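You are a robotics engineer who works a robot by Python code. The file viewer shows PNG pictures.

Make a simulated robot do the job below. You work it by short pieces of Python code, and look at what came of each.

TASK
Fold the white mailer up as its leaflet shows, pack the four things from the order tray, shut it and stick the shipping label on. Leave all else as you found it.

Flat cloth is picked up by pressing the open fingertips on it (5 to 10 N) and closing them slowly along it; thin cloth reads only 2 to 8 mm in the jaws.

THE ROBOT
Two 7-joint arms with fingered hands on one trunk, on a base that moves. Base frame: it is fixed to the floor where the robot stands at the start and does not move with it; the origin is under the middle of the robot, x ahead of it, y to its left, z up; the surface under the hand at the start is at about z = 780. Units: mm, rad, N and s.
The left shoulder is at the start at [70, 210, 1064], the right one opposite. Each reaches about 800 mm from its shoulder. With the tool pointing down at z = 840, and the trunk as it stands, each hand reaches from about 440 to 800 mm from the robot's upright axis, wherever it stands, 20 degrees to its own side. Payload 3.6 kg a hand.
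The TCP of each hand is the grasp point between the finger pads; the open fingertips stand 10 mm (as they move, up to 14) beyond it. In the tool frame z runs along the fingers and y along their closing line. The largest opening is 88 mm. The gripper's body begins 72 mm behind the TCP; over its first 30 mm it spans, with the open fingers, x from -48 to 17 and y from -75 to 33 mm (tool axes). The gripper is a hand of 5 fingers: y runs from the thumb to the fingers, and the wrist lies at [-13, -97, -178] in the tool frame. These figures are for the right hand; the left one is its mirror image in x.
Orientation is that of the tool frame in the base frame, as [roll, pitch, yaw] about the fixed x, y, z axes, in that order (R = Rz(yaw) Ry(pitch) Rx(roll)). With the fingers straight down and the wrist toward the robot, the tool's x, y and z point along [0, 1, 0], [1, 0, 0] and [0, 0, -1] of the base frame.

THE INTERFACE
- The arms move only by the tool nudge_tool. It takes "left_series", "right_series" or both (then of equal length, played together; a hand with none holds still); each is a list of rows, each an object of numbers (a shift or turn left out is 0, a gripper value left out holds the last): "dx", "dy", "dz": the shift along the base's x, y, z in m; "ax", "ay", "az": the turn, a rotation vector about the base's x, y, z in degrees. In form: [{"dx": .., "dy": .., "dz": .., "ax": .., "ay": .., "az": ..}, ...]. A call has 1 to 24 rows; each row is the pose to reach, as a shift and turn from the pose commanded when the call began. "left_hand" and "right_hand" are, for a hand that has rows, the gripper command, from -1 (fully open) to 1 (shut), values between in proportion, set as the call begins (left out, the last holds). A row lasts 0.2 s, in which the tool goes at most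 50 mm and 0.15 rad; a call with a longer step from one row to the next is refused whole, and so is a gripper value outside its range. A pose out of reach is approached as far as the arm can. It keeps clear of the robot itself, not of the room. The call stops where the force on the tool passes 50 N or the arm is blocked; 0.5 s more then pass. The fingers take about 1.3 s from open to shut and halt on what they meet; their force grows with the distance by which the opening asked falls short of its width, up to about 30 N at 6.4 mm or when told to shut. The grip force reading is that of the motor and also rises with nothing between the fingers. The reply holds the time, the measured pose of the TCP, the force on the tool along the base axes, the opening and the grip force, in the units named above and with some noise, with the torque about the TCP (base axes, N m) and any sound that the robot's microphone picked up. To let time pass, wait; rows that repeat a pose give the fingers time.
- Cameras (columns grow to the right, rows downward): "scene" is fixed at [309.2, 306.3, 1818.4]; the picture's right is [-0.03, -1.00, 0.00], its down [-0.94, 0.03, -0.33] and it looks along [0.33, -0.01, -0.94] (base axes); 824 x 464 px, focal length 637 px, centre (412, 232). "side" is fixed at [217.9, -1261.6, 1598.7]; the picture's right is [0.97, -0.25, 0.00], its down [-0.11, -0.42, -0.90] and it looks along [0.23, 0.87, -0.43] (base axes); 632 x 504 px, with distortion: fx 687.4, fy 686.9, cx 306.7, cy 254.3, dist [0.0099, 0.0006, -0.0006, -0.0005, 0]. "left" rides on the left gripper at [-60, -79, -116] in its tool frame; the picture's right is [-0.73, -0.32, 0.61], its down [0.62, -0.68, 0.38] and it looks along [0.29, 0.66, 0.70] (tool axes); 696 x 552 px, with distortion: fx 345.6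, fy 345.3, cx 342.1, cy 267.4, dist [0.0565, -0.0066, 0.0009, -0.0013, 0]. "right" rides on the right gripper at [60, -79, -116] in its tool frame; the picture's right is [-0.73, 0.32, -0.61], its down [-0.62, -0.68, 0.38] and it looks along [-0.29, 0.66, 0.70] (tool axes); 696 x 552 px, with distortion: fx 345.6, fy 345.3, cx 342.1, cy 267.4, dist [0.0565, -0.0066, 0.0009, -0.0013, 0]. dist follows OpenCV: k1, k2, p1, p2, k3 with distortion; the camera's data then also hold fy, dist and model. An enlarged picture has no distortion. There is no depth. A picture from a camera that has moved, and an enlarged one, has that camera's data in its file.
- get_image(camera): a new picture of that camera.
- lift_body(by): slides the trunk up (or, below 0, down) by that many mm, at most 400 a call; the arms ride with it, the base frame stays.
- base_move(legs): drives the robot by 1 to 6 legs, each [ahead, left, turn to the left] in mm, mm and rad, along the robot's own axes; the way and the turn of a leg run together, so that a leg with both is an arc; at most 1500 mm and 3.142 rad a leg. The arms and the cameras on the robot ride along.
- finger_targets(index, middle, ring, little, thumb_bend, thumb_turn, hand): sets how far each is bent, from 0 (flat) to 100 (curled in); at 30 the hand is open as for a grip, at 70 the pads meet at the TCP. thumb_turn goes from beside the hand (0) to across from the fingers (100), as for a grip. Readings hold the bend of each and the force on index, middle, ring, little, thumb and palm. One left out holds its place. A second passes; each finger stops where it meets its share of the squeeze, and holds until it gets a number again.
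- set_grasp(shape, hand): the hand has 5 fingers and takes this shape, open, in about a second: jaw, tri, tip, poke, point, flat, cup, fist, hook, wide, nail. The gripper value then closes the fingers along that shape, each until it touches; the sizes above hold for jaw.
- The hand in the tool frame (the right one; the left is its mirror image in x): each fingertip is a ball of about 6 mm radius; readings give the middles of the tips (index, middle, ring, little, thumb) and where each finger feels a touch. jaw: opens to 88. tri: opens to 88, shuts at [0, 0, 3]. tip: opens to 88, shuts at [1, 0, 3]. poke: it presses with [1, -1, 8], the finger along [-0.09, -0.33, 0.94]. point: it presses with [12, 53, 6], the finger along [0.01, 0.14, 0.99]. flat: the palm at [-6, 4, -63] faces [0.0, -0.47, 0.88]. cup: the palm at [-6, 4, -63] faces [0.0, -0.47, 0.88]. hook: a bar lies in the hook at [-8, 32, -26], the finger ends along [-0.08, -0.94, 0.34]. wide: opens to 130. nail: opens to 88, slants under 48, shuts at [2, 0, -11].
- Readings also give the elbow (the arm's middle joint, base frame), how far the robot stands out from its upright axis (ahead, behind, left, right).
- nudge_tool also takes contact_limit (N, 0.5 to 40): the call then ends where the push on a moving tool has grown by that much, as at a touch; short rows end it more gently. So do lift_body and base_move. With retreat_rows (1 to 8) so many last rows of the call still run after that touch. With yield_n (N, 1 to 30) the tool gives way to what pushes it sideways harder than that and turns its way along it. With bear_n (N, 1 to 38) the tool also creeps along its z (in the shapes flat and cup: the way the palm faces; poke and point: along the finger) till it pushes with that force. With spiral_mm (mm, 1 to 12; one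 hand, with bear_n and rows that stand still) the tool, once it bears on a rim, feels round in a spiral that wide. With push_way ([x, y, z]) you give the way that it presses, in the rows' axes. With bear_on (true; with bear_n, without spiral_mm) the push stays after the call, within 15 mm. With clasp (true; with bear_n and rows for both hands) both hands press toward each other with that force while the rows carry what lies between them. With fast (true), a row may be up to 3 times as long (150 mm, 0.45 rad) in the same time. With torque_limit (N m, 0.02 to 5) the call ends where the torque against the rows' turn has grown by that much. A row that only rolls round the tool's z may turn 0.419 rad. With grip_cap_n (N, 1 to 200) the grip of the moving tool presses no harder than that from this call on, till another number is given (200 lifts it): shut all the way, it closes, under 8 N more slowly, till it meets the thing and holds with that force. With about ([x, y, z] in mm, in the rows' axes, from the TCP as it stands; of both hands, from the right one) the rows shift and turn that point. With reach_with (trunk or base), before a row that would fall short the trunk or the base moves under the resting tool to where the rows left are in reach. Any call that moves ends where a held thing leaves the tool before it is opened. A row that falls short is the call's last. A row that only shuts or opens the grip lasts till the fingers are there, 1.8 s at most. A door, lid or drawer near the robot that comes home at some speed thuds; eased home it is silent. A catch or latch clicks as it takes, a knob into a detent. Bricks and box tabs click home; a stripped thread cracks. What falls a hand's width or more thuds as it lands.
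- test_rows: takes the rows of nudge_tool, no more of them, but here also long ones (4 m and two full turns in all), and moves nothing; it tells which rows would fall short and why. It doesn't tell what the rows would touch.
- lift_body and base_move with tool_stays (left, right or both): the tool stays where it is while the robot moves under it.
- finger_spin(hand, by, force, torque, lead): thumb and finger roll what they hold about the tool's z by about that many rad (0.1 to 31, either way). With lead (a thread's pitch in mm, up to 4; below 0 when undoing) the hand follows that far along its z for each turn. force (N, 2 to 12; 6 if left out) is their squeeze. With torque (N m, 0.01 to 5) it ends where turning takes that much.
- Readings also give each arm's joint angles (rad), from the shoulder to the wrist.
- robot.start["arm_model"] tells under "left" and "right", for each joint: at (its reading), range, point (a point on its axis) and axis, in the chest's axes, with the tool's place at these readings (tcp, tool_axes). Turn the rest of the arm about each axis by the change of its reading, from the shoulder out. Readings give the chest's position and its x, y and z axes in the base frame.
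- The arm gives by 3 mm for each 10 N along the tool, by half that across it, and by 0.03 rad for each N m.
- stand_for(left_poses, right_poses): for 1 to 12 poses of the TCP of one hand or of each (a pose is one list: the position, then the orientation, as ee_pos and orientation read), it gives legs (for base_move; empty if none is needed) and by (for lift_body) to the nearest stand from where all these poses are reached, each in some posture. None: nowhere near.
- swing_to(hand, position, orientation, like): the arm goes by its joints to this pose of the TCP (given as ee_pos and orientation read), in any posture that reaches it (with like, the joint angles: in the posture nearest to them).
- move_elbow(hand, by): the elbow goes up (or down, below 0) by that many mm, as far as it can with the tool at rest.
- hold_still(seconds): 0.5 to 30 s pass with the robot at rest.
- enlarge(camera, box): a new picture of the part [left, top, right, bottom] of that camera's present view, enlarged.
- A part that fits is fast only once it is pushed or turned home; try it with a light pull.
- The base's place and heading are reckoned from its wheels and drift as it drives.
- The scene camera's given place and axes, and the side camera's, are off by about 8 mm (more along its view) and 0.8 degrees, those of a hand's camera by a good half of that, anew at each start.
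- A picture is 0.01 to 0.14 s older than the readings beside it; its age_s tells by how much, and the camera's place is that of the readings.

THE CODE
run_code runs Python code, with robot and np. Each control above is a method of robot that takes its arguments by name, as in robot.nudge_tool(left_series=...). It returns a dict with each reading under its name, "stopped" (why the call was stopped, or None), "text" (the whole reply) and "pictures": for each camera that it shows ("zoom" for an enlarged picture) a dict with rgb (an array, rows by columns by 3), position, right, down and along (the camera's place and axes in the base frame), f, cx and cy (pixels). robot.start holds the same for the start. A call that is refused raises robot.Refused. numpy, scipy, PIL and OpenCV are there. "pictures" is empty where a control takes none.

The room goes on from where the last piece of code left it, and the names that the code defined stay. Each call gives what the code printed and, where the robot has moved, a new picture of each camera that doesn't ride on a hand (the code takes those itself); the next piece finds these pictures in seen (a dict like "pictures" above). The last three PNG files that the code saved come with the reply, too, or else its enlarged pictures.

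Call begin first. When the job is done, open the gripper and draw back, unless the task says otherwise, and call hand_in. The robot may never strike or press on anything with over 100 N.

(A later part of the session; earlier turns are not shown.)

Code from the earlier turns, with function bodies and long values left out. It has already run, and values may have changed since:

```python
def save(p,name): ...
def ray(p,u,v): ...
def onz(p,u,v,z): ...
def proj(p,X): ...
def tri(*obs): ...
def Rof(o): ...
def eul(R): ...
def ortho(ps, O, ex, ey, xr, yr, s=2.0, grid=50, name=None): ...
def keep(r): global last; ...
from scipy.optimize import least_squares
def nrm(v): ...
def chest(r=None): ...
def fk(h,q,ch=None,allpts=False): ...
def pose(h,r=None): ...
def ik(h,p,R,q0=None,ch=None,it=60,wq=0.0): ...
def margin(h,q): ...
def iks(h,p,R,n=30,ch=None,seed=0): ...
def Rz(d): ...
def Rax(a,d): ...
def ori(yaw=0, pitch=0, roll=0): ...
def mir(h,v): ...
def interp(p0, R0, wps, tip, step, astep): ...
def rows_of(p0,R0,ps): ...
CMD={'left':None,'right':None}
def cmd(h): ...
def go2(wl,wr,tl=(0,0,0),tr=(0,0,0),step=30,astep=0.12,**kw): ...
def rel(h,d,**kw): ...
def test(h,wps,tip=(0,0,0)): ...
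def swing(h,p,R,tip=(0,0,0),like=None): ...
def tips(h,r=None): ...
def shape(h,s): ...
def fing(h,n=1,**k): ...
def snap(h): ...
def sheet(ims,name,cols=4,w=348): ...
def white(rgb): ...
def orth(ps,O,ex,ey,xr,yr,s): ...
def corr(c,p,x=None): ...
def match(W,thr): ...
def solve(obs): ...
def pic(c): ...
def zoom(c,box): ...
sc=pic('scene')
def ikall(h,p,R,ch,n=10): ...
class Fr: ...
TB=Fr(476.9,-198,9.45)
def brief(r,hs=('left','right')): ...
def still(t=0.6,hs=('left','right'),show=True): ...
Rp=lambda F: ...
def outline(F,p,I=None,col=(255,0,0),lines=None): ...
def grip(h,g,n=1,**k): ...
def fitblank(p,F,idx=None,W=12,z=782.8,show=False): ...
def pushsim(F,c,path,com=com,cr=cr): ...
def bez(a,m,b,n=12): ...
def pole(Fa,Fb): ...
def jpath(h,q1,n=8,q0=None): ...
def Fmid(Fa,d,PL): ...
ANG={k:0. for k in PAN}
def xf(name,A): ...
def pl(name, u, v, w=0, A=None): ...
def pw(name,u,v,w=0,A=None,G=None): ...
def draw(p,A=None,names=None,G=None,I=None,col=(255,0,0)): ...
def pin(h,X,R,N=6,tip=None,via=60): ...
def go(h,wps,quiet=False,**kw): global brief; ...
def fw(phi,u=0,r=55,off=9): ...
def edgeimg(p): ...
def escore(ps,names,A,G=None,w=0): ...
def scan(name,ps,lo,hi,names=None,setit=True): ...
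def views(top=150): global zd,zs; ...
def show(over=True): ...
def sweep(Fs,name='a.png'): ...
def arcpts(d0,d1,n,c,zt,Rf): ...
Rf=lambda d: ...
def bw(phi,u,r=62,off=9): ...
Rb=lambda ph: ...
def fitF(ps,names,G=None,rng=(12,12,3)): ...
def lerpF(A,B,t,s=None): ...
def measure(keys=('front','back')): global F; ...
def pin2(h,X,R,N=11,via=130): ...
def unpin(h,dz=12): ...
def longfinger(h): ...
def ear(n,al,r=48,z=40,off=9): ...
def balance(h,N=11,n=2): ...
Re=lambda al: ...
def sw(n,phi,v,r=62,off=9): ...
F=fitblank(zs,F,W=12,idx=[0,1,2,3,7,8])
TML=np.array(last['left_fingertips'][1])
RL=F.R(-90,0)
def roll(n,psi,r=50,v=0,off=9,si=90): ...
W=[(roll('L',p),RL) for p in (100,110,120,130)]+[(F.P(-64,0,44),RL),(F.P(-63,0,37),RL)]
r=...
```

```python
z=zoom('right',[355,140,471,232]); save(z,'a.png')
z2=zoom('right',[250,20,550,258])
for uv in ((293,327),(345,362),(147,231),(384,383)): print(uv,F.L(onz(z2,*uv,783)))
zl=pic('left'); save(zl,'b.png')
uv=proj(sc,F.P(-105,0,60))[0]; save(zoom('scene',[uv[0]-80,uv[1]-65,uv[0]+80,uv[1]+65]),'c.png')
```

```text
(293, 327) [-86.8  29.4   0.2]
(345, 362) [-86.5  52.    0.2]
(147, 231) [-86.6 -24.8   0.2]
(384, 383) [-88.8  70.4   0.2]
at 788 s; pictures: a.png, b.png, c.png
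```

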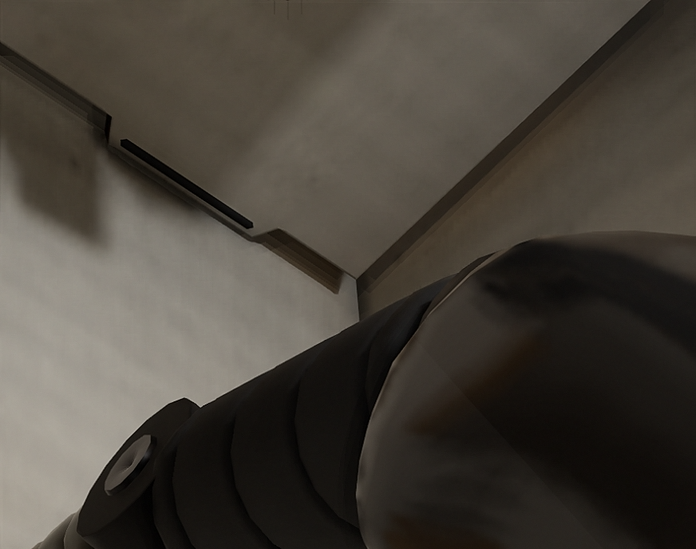

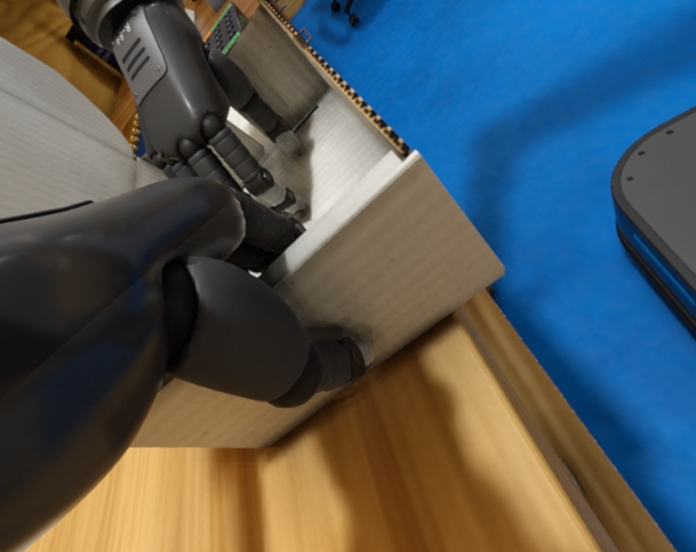

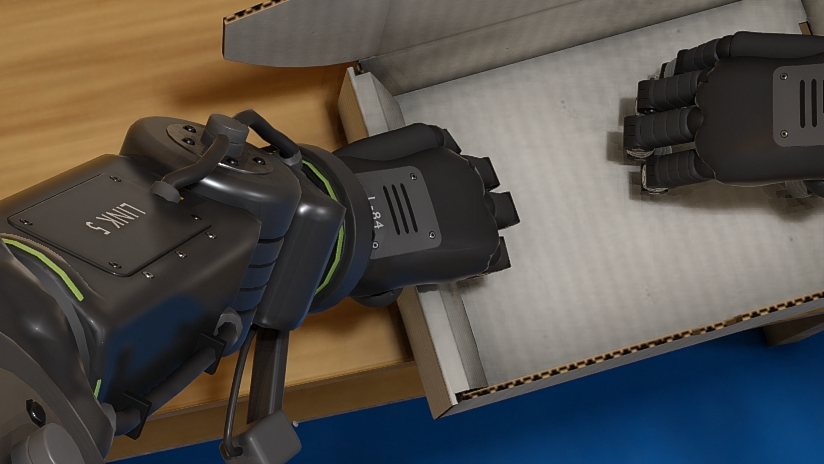

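```python
r=keep(robot.move_elbow(hand='left',by=-100)); brief(r,('left',)); CMD['left']=None
p,R=pose('left'); c=p+R@[0,6,2]
r=test('left',[(c,F.R(-90,12))],tip=(0,6,2))
if 'every row' in r['text']:
    r=grip('left',1,grip_cap_n=28); brief(r,('left',))
    for pit in (6,12):
        r=go('left',[(c,F.R(-90,pit))],tip=(0,6,2),astep=0.02); print(r['left_grasp_force'])
        if r['left_grip_width']<14: break
    still(); save(zoom('right',[250,20,550,258]),'b.png')
```

```text
L p=[447.3 200.3 810.8] F=[-1.4  3.8 -0.1] ff=[7.8, 3.7, 1.7, 0.9, 16.8, 0.1] w=20.9 q=[-1.16, 2.55, 0.23, 1.81, 0.61, 0.34, 0.77]
left hand out of reach, approached as far as the arm can: row 1
left hand would fall short: row 1 (row 1: joint 1, 2 at its end (1 is at the shoulder); short by 3.0 mm and 0.209 rad; another posture of the arm reaches the last pose; with reach_with the robot looks for a place from which the rows are in reach)
left fingertips at the last pose, as now bent (base frame): [[448.0, 177.0, 810.0], [462.0, 181.0, 810.0], [475.0, 185.0, 813.0], [486.0, 192.0, 822.0], [446.0, 206.0, 805.0]]
at 789 s; pictures: scene, side
```

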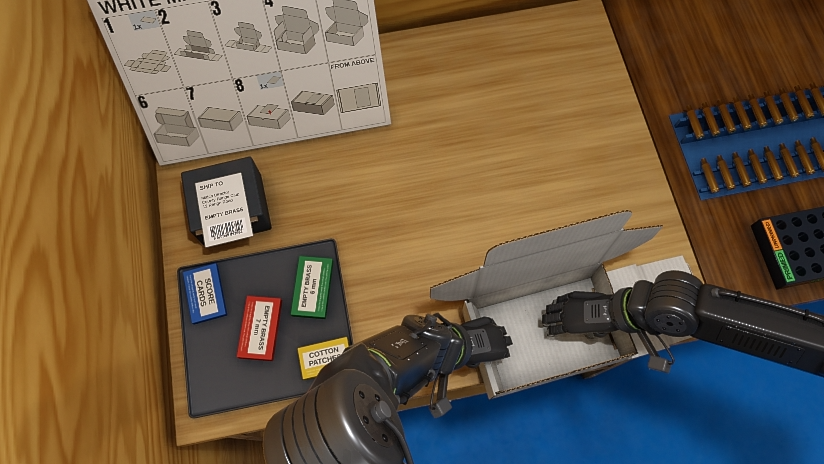

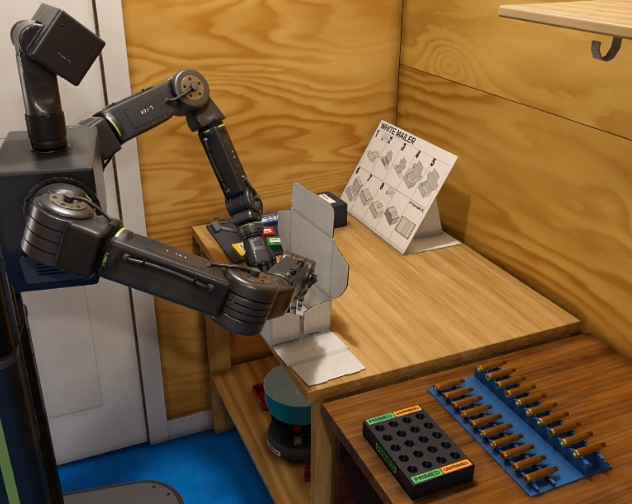

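```python
r=grip('left',1,n=3,grip_cap_n=30); brief(r); print(r['left_grasp_force'])
r=still(1.5); z2=zoom('right',[250,20,550,258]); save(z2,'b.png')
```

```text
L p=[445.8 200.9 809.9] F=[-0.8  2.9  0. ] ff=[11.8, 5.0, 2.2, 0.8, 22.6, 0.0] w=13.3 q=[-1.16, 2.55, 0.23, 1.81, 0.61, 0.34, 0.78]
R p=[486.5  47.8 792.3] F=[ 0.5 -0.9  9.1] ff=[0.0, 4.6, 0.1, 0.1, 3.9, 0.0] w=51.1 q=[1.19, 0.37, -1.66, 1.45, 1.51, -0.71, -0.47]
heard: click, click
30.2
L p=[446.2 200.8 810. ] F=[-1.5  2.2 -0.1] ff=[11.4, 4.9, 3.1, 0.8, 22.4, 0.0] w=13.2 q=[-1.16, 2.55, 0.23, 1.81, 0.61, 0.34, 0.78]
R p=[486.3  47.4 792.3] F=[ 1.2 -3.   8.7] ff=[0.2, 4.8, 0.0, 0.0, 3.8, 0.1] w=50.5 q=[1.19, 0.37, -1.66, 1.45, 1.52, -0.71, -0.47]
at 791 s; pictures: scene, side, b.png
```

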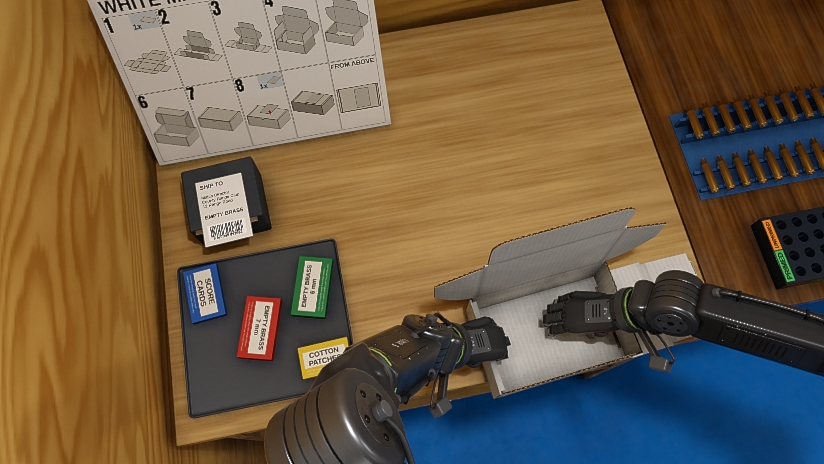

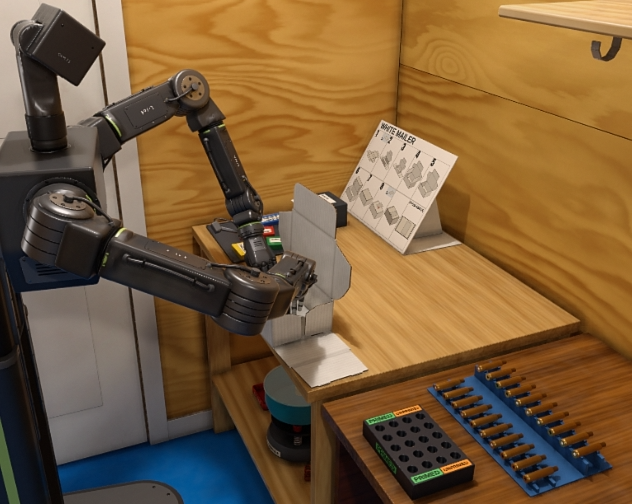

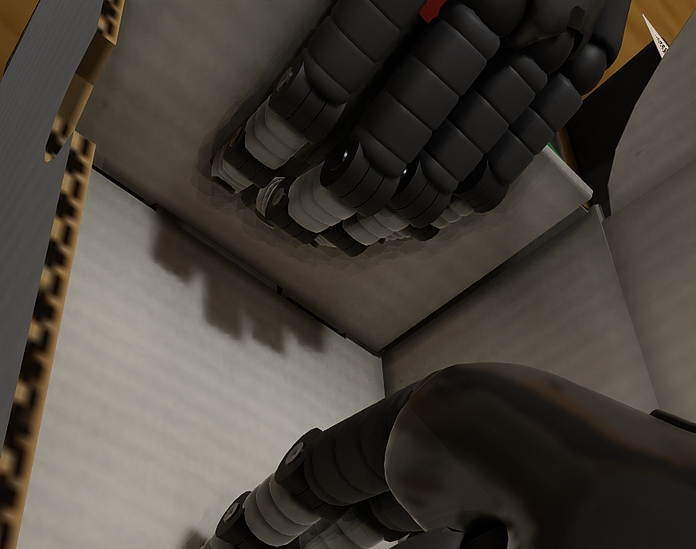

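```python
grip('left',-0.2); r=grip('left',-0.2); brief(r,('left',))
CMD['left']=None; rel('left',[0,0,110],step=10)
tp=F.P(-260,-30,220);R=F.R(-45,0)
go('left',(tp,R))
q,e,a=ik('left',tp,R,[1.5,1.2,-2.0,2.0,1.5,-0.7,0.0]); print(np.round(q,2).tolist(),e,a); jpath('left',q)
ANG.update(siL=90,spL=90,inL=90)
views(); F=fitblank(zs,F,W=12,idx=[0,1,2,3,7,8]); F=fitF([zs],['base','siR','inR','siL','spL'],F); scan('back',[zs,zd],65,98,['back','lid','tuck','duL','duR']); scan('front',[zs],70,100,['front']); show(); save(pic('right'),'c.png')
```

```text
L p=[447.3 199.8 810.3] F=[0.1 0.3 0.1] ff=[0.0, 0.1, 0.0, 0.1, 0.1, 0.0] w=51.4 q=[-1.16, 2.55, 0.23, 1.81, 0.61, 0.34, 0.78]
L p=[448.1 199.2 919.9] F=[-0.1 -0.6 -0.3] ff=[0.1, 0.0, 0.0, 0.1, 0.1, 0.0] w=51.4 q=[-0.79, 2.56, 0.14, 1.96, 0.35, 0.43, 1.15]
L p=[ 392.3  341.3 1003.6] F=[-0.4 -1.4 -0.3] ff=[0.1, 0.0, 0.0, 0.0, 0.0, 0.0] w=51.4 q=[-0.1, 2.48, -0.49, 2.24, 0.4, 0.24, 1.51]
[1.85, 1.74, -1.78, 2.24, 1.61, -1.0, -0.06] 0.003076640181713397 0.0003566809735783891
[ 389.8  341.4 1005.8] elbow [ 117.2  410.  1400.3] wrist [ 313.5  403.1 1183.3]
[ 407.6  404.3 1040.2] elbow [  53.9  436.5 1379.5] wrist [ 282.2  436.6 1196.3]
[ 404.7  453.6 1051.9] elbow [   6.1  459.5 1340.9] wrist [ 258.2  457.8 1192.3]
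[ 396.4  476.9 1040.9] elbow [ -21.6  478.7 1292.3] wrist [ 248.   466.5 1178.8]
[ 393.2  469.6 1018.5] elbow [ -27.8  494.1 1242.4] wrist [ 252.8  463.5 1164.9]
[395.8 436.4 999.7] elbow [ -14.7  505.5 1199.6] wrist [ 269.7  450.4 1158.1]
[397.6 389.4 994. ] elbow [  12.4  513.2 1170.2] wrist [ 292.8  429.7 1163. ]
[ 391.6  343.  1002.8] elbow [  46.4  517.3 1158.3] wrist [ 315.5  404.3 1180.6]
fit failed
Fr(483.0,96.7,13.90)
back [(87, 141), (97, 65), (80, 46)]
front [(89, 46), (100, -4)]
at 800 s; pictures: scene, side, a.png, b.png, c.png
```

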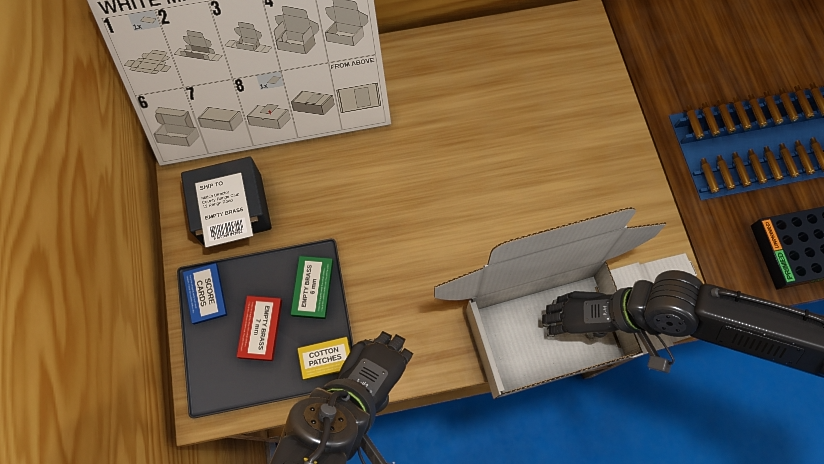

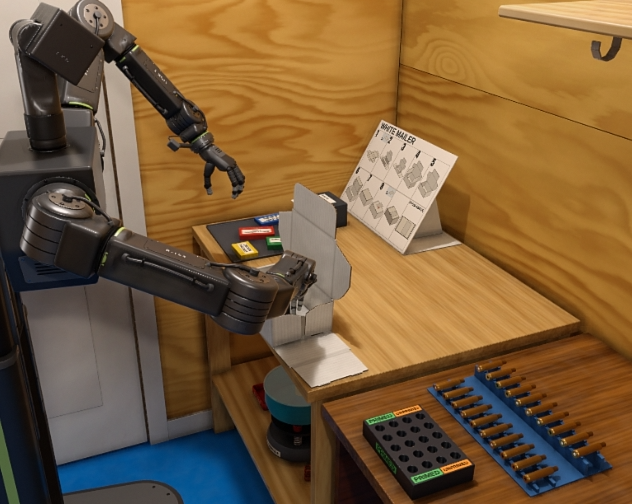

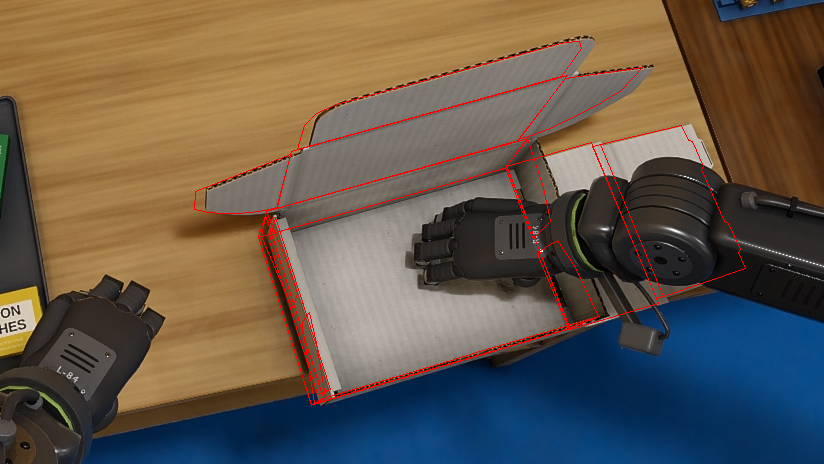

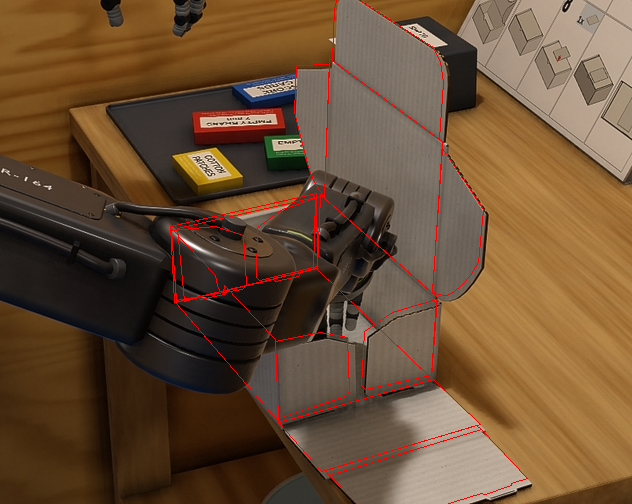

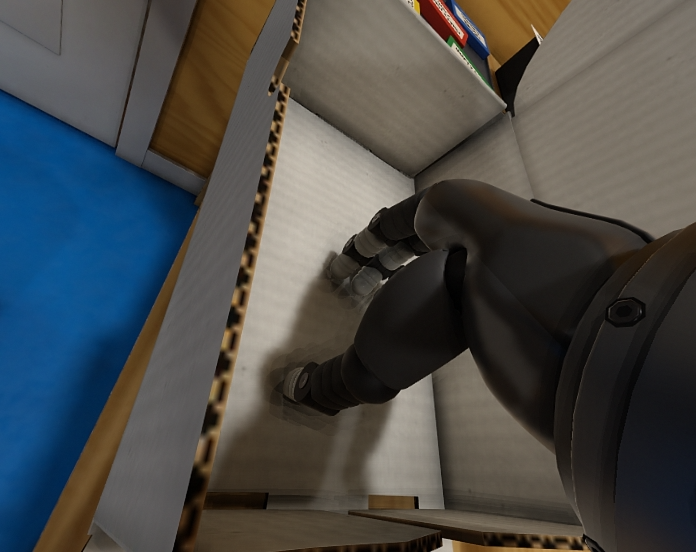

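```python
swing('left',tp,R,like=q); grip('left',-1,grip_cap_n=200); grip('left',-1)
unpin('right',10); go('right',[(F.P(40,-8,130),F.R(70,0)),(F.P(250,-110,170),F.R(55,0))],quiet=True,step=20)
TI=longfinger('right')
views(); F=fitblank(zs,Fr(*(F.P(5,0)[:2]),F.th),W=12,idx=[7,8,2,3]); F=fitF([zs,zd],['base','siR','inR','front','back'],F); scan('back',[zs,zd],65,98,['back','lid','tuck','duL','duR']); scan('front',[zs],70,100,['front']); scan('beR',[zs],70,115);scan('feR',[zs],70,115); show(); print(TB.L(F.o),TB.L(F.P(175,-62)),TB.L(F.P(175,-73)))
```

```text
L p=[ 391.8  343.7 1003.8] F=[ 0.4 -0.6 -0.6] ff=[0.0, 0.0, 0.0, 0.1, 0.0, 0.0] w=51.5 q=[1.58, 1.75, -1.52, 2.24, 1.64, -0.98, -0.06]
[[9.9, 79.0, -19.8], [-7.5, -5.8, -48.0], [-20.3, -7.8, -53.0], [-31.3, -8.1, -56.5], [14.4, 26.6, -23.9]]
Fr(484.4,87.5,13.87) 2 res 0.16
Fr(481.9,90.5,14.25)
back [(86, 211), (80, 55), (96, 30)]
front [(91, 45)]
beR [(90, 23), (115, -3)]
feR [(89, 24), (111, -5)]
[-283.8   52.3    0. ] [-104.2    5.1    0. ] [-103.3   -5.8    0. ]
at 816 s; pictures: scene, side, a.png, b.png
```

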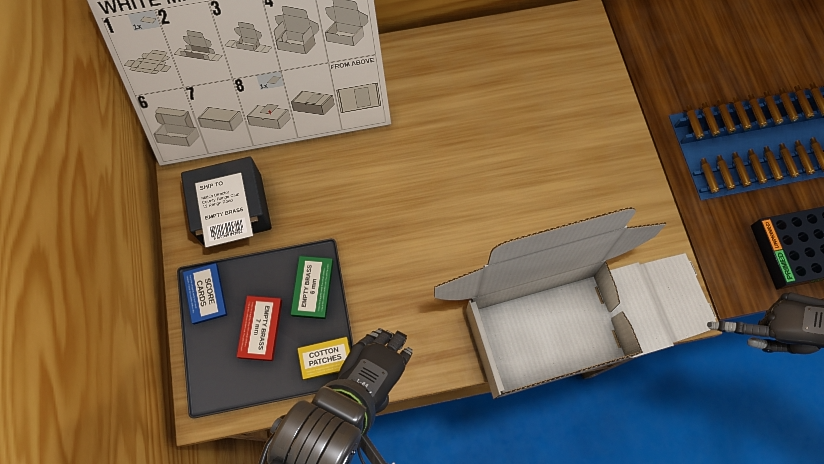

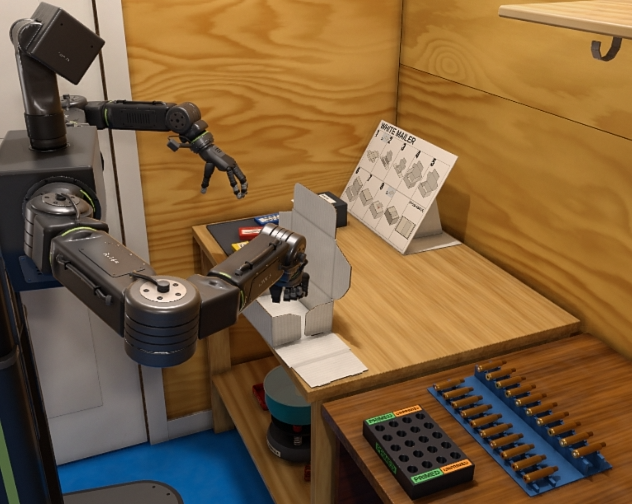

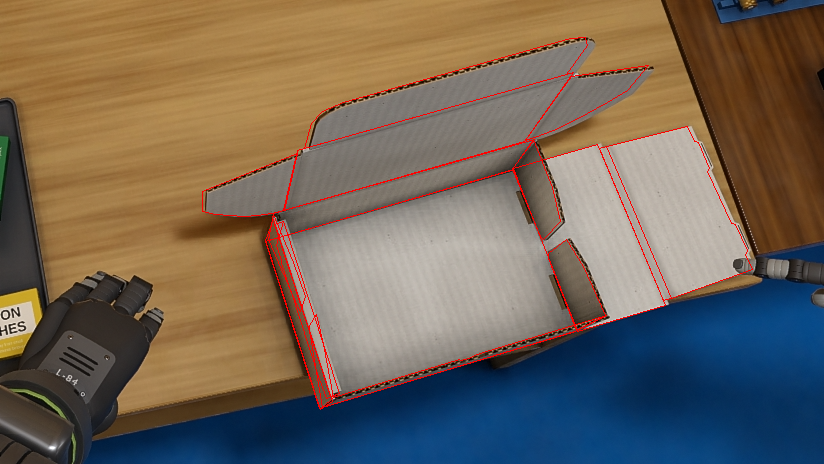

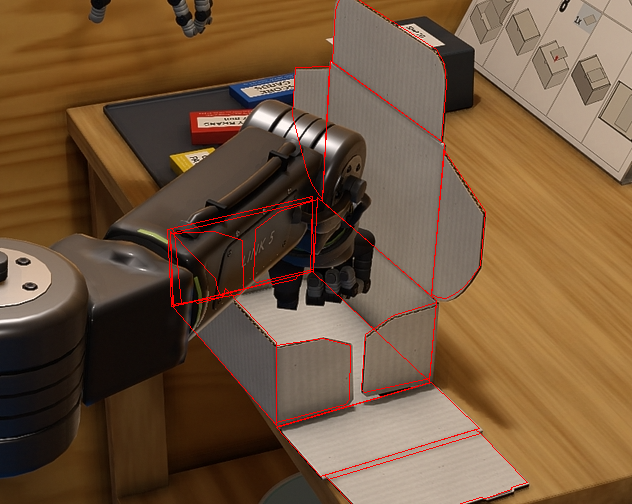

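```python
F=Fr(483.2,88.8,14.05)
def pinch_wall(h,u,v,yaw,z=48,cap=10,g0=-0.1):
    go(h,[(F.P(u,v,135),F.R(yaw,0))],quiet=True,step=25); grip(h,g0); grip(h,g0)
    go(h,[(F.P(u,v,z),F.R(yaw,0))],quiet=True,step=8)
    r=grip(h,1,grip_cap_n=cap); brief(r,(h,)); return r
def carry(h,u,v,yaw,G,z=50,n=8):
    go(h,[(lerpF(F,G,t).P(u,v,z),lerpF(F,G,t).R(yaw,0)) for t in np.linspace(0,1,n+1)[1:]],step=6,astep=0.04)
pinch_wall('left',-110,-9,-90)
c1=TB.P(-295,58); F1=Fr(c1[0],c1[1],0.5)
carry('left',-110,-9,-90,F1,z=48.5); F=F1
grip('left',-0.1); grip('left',-0.1); rel('left',[0,0,85],step=10,quiet=True)
grip('left',-0.15,grip_cap_n=200)
views(); F=fitblank(zs,F,W=18,idx=[7,8,2,3]); F=fitF([zs,zd],['base','siR','inR','front','back'],F); show(); print(TB.L(F.o),TB.L(F.P(175,-62)))
```

```text
L p=[448.4 194.7 830.4] F=[-0.1 -0.2  0. ] ff=[4.7, 3.9, 0.0, 1.2, 9.6, 0.1] w=3.4 q=[1.25, 1.1, -1.69, 1.85, 1.78, -0.7, -0.81]
L p=[476.7 215.4 831.1] F=[ 0.1 -0.1  0.5] ff=[6.0, 3.7, 0.0, 0.0, 10.0, 0.0] w=3.3 q=[1.22, 1.0, -1.59, 1.6, 2.01, -0.94, -1.23]
fit failed
Fr(484.2,108.0,1.00)
[-300.7   57.4    0. ] [-136.7  -29.6    0. ]
at 832 s; pictures: scene, side, a.png, b.png
```

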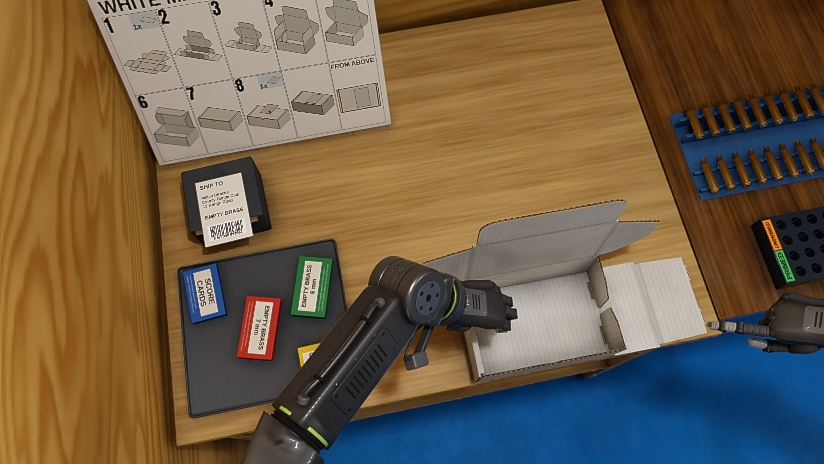

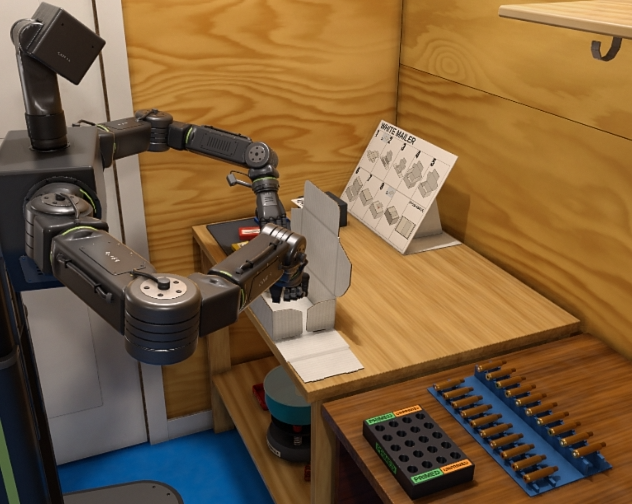

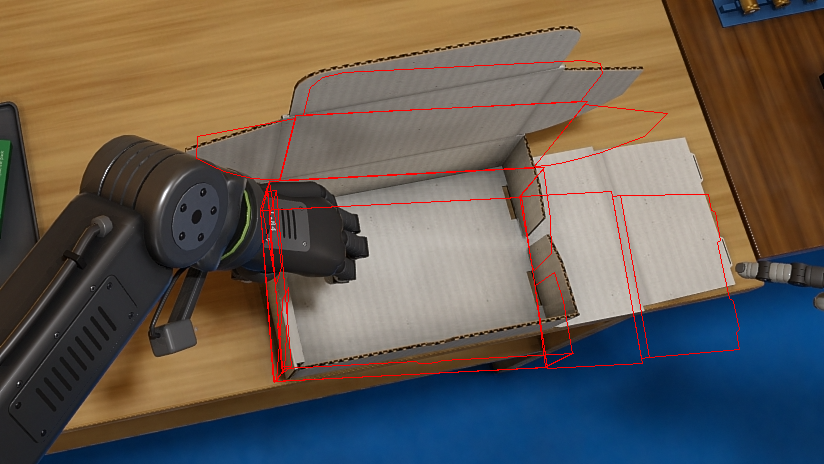

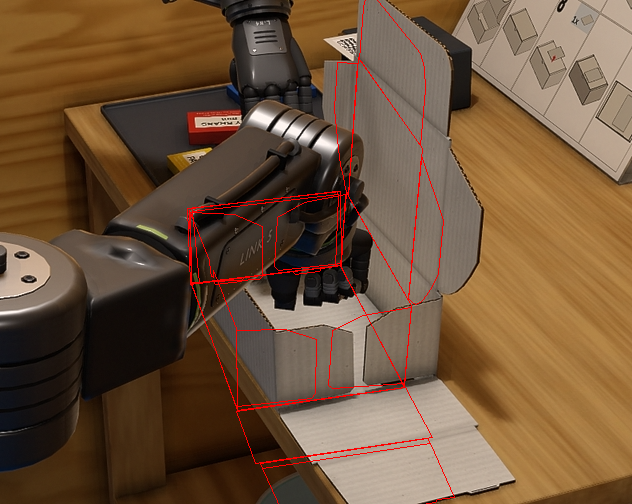

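```python
go('left',(F.P(-240,-30,190),F.R(-55,0)),quiet=True)
p=F.P(-110,0); G=Fr(0,0,9); G=Fr(*(p[:2]-G.P(-110,0)[:2]),9)
shape('right','jaw'); shape('right','jaw')
views(); F=fitblank(zs,G,W=18,idx=[7,8,2,3]); F=fitF([zs,zd],['base','siR','inR','front','back','spL'],F); draw(zs).save('a.png'); print(TB.L(F.o))
c1=TB.P(-290,55); F1=Fr(c1[0],c1[1],0.5)
test('right',[(F.P(60,-73,135),F.R()),(F.P(60,-73,50),F.R()),(F1.P(60,-73,50),F1.R()),(F1.P(60,-73,135),F1.R())])
```

```text
Fr(501.3,107.0,8.63) 4 res 0.24
Fr(499.3,109.5,8.88)
[-299.6   72.6    0. ]
every row is in reach
right fingertips at the last pose, as now bent (base frame): [[459.0, 42.0, 912.0], [460.0, 28.0, 911.0], [460.0, 14.0, 914.0], [457.0, 1.0, 929.0], [360.0, 36.0, 913.0]]
at 837 s; pictures: scene, side, a.png
```

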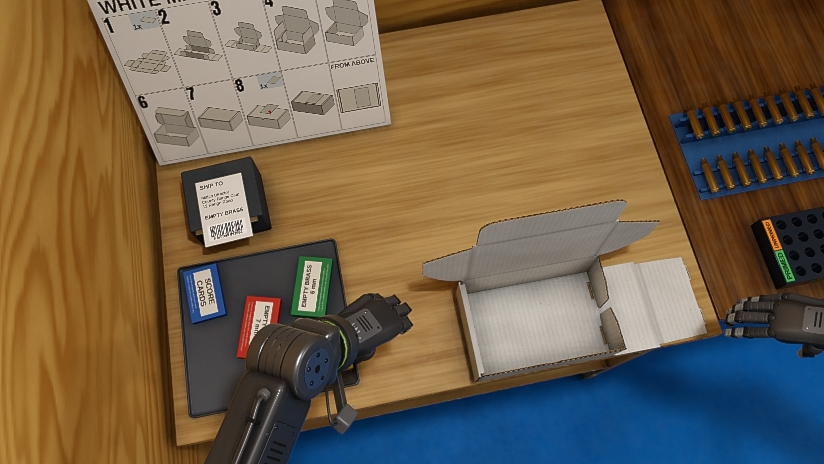

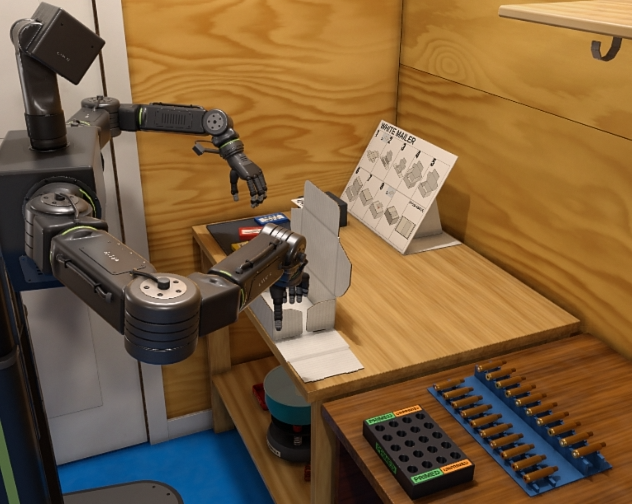

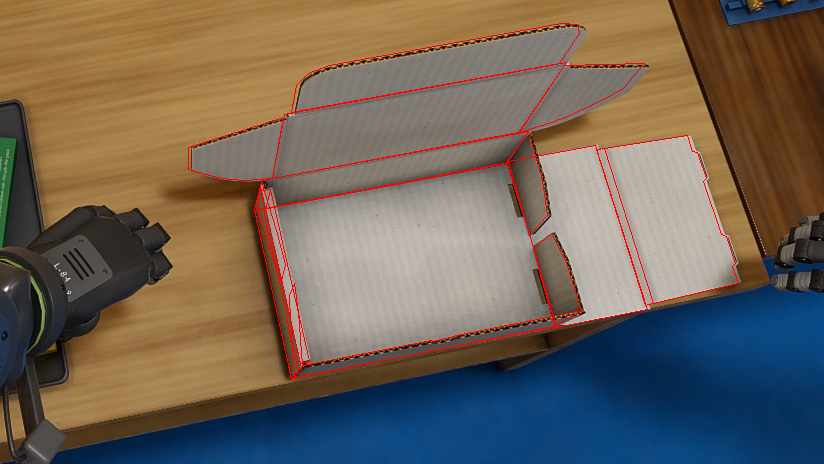

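```python
F=Fr(500.3,108.2,8.75)
go('right',[(F.P(200,-120,150),F.R(25,0))],quiet=True)
pinch_wall('right',50,-73,0,z=50)
carry('right',50,-73,0,F1,z=50.5); F=F1
grip('right',-0.1); grip('right',-0.1); rel('right',[0,0,75],step=10,quiet=True); grip('right',-0.1,grip_cap_n=200)
go('right',[(F.P(240,-130,150),F.R(40,0))],quiet=True)
TI=longfinger('right')
views(); F=fitblank(zs,F,W=18,idx=[7,8,2,3]); scan('back',[zs,zd],65,98,['back','lid','tuck','duL','duR']); scan('front',[zs],70,100,['front']); scan('beR',[zs],70,115);scan('feR',[zs],70,115); show(); print(TB.L(F.o),TB.L(F.P(175,-62)))
```

```text
R p=[436.1  48.5 829.1] F=[0.1 0.1 0. ] ff=[5.3, 0.8, 2.9, 0.6, 9.6, 0.1] w=0.2 q=[1.52, 0.17, -2.08, 1.91, 0.66, -1.26, 1.92]
R p=[409.6  47.6 829.3] F=[ 0.4 -0.3 -0.2] ff=[6.7, 0.6, 2.6, 0.2, 10.1, 0.0] w=0.2 q=[1.57, 0.08, -2.13, 1.97, 0.72, -1.37, 2.16]
R p=[371.6 -92.  923.2] F=[-0.6 -0.3 -0.1] ff=[0.1, 0.1, 0.0, 0.0, 0.0, 0.0] w=49.1 q=[1.96, 0.75, -2.3, 2.52, 0.61, -0.97, 1.61]
right hand out of reach, approached as far as the arm can: row 6 (row 6: joint 4 at its end (1 is at the shoulder); short by 29.0 mm and 0.105 rad)
[[10.0, 79.6, -19.6], [-8.4, -6.2, -47.4], [-20.8, -8.1, -52.7], [-31.4, -8.2, -56.1], [14.5, 26.1, -22.3]]
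fit failed
back [(90, 65), (79, 16), (68, -53)]
front [(84, 18)]
beR [(83, 10), (92, 2), (106, 0)]
feR [(91, 15), (70, -6)]
[-290.   55.    0.] [-126.8  -33.5    0. ]
at 863 s; pictures: scene, side, a.png, b.png
```

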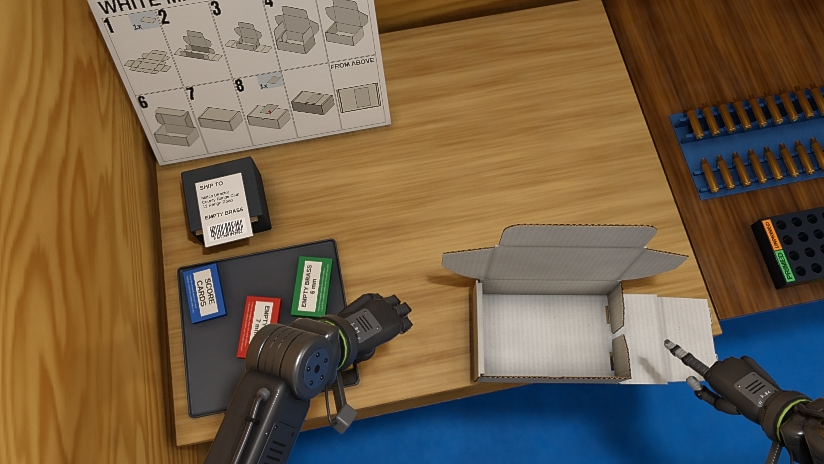

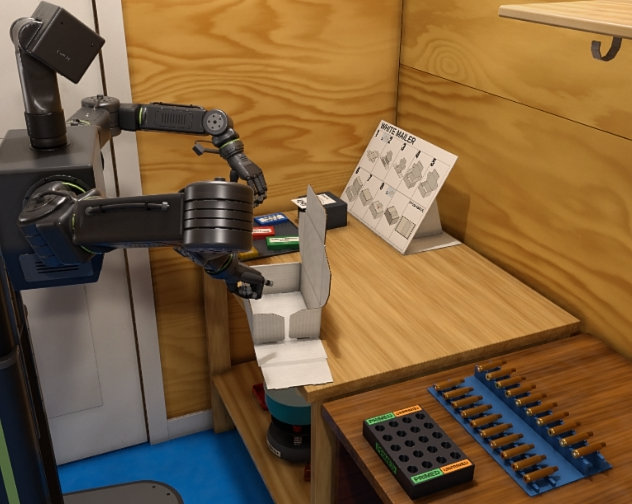

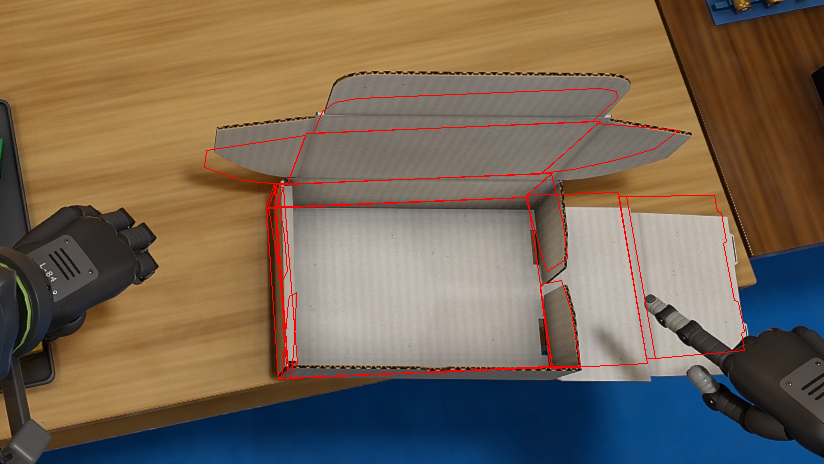

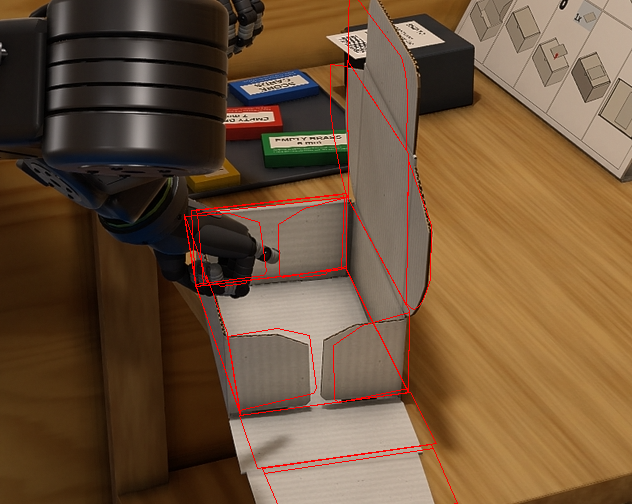

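```python
def fitpts(obs,G=None):
    G=G or F
    S=least_squares(lambda x:np.concatenate([proj(p,Fr(*x).P(*m))[0]-uv for p,uv,m in obs]),[G.o[0],G.o[1],G.th]); print('res',S.fun.round(1)); return Fr(*S.x)
ANG.update(back=86,front=90,beR=90,feR=89)
F=fitpts([(zs,(294,208),(-104.5,70.5,0)),(zs,(728,216),(274.5,66,0)),(zs,(651,381),(192,-73,0))]); print(F)
F=fitF([zs,zd],['base','siR','inR','front','back','spL'],F); scan('back',[zs,zd],65,98,['back','lid','tuck','duL','duR']); scan('front',[zs,zd],70,100,['front','feR']); scan('beR',[zs,zd],70,115);scan('feR',[zs,zd],70,115); show(); print(TB.L(F.o),TB.L(F.P(175,-58)))
```

```text
res [-5.4 -1.1  2.4  0.5  2.8  0. ]
Fr(479.8,90.0,-2.58)
Fr(478.8,95.5,-2.08)
back [(87, 189), (78, 46), (98, 43)]
front [(90, 81), (84, 16)]
beR [(90, 36), (72, -4)]
feR [(90, 31)]
[-289.2   50.1    0. ] [-129.3  -41.7    0. ]
at 863 s; pictures: a.png, b.png
```

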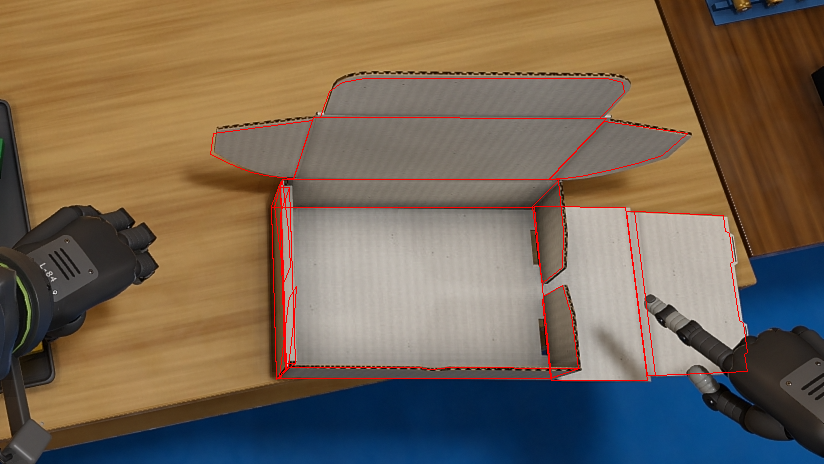

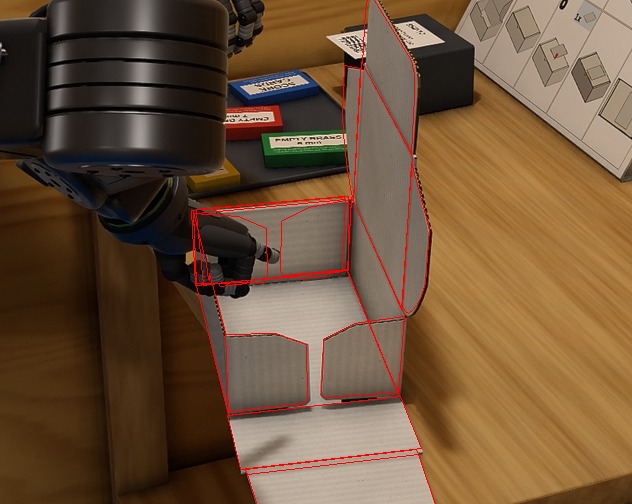

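```python
pin2('left',F.P(-42,-2),F.R(-70,0.5),N=9); balance('left',9)
R0_=F.R(50,24,0)
W=[(F.P(200,-110,90),F.R(60,10)),(F.P(205,-112,30),F.R(60,15)),(F.P(205,-108,-28),R0_),(F.P(175,-58,-28),R0_),(sw('R',0,-58),R0_),(sw('R',15,-58),R0_),(sw('R',28,-56),R0_),(sw('R',40,-45),F.R(55,18)),(sw('R',55,-25),F.R(66,11)),(sw('R',70,-10),F.R(76,6)),(sw('R',80,-5),F.R(78,6)),(sw('R',90,-5),F.R(78,6))]
r=test('right',W,tip=TI)
if 'every row' in r['text']:
    go('right',W[:4],tip=TI,step=10,quiet=True); print(TB.L(tips('right'))[0])
    go('right',W[4:7],tip=TI,step=4,quiet=True); r=still(); print(r.get('right_touch'))
    go('right',W[7:],tip=TI,step=4,astep=0.05,quiet=True); r=still(); print(r.get('right_touch'))
    views(); scan('siR',[zs,zd],70,105,['siR','inR']); show()
```

```text
L p=[479.  137.6 792.8] F=[0.1 0.9 8.5] ff=[1.3, 0.1, 0.0, 0.0, 6.9, 0.0] w=41.2 q=[1.13, 0.88, -1.62, 1.7, 1.6, -0.64, -0.61]
L p=[478.8 137.3 792.9] F=[ 1.3 -0.5  8.9] ff=[3.4, 2.9, 0.0, 0.0, 3.6, 0.1] w=46.3 q=[1.13, 0.88, -1.62, 1.69, 1.6, -0.64, -0.6]
right hand would fall short: row 1 (row 1: joint 4 at its end (1 is at the shoulder); short by 111.0 mm and 0.489 rad; another posture of the arm reaches the last pose; with reach_with the robot looks for a place from which the rows are in reach)
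right fingertips at the last pose, as now bent (base frame): [[470.0, -25.0, 845.0], [466.0, -116.0, 863.0], [478.0, -121.0, 868.0], [487.0, -124.0, 871.0], [452.0, -76.0, 841.0]]
at 874 s; pictures: scene, side
```

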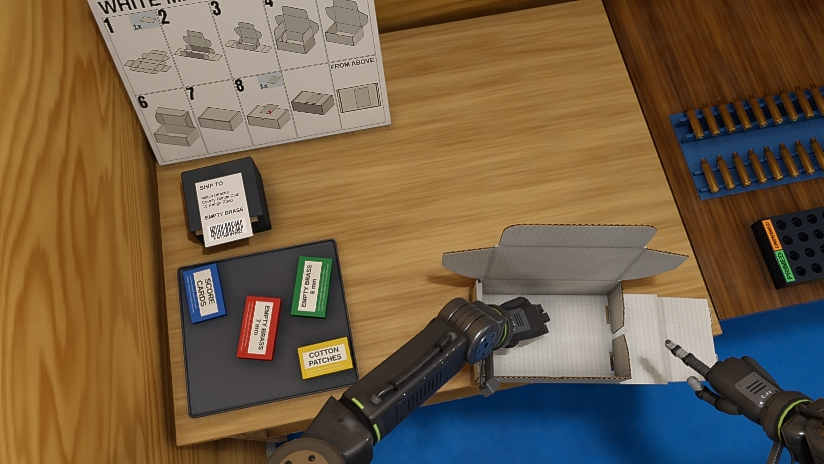

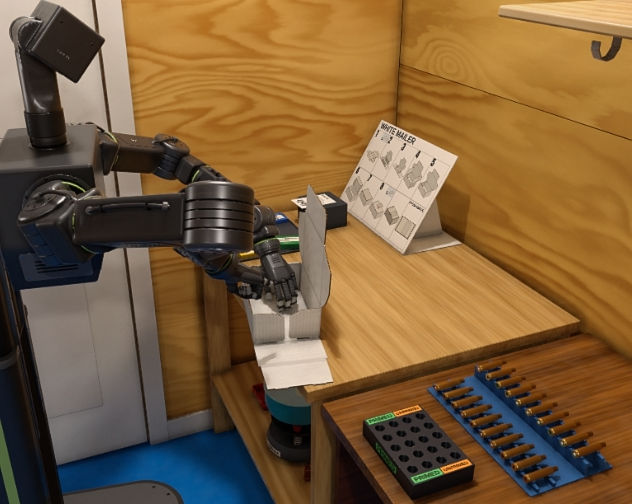

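```python
R0_=F.R(58,22,0)
W=[(F.P(200,-60,110),F.R(80,0)),(F.P(200,-100,50),F.R(80,5)),(F.P(200,-108,0),F.R(72,14)),(F.P(200,-102,-28),R0_),(F.P(175,-58,-28),R0_),(sw('R',0,-58),R0_),(sw('R',15,-58),R0_),(sw('R',28,-56),R0_),(sw('R',40,-45),F.R(60,17)),(sw('R',55,-25),F.R(68,11)),(sw('R',70,-10),F.R(76,6)),(sw('R',80,-5),F.R(78,6)),(sw('R',90,-5),F.R(78,6))]
r=test('right',W,tip=TI)
if 'every row' in r['text']:
    go('right',W[:5],tip=TI,step=10,quiet=True); print(TB.L(tips('right'))[0])
    go('right',W[5:8],tip=TI,step=4,quiet=True); r=still(); print(r.get('right_touch'))
    views(); scan('siR',[zs,zd],5,45,['siR','inR']); show()
```

```text
every row is in reach
right fingertips at the last pose, as now bent (base frame): [[470.0, -25.0, 845.0], [466.0, -116.0, 863.0], [478.0, -121.0, 868.0], [487.0, -124.0, 871.0], [452.0, -76.0, 841.0]]
[-127.7  -43.   -28.4]
L p=[478.9 137.3 792.9] F=[-0.3 -0.4  8.3] ff=[3.3, 2.8, 0.0, 0.0, 2.3, 0.0] w=46.7 q=[1.13, 0.88, -1.62, 1.7, 1.6, -0.65, -0.6]
R p=[ 386.6 -135.1  755.3] F=[ 0.2 -0.7 -2.3] ff=[2.3, 0.1, 0.0, 0.0, 0.0, 0.1] w=43.2 q=[0.76, 1.11, -1.65, 1.98, 2.43, 0.1, -1.53]
[[13.8, 90.1, -25.3], None, None, None, None]
siR [(34, 109), (5, -16)]
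at 886 s; pictures: scene, side, a.png, b.png
```

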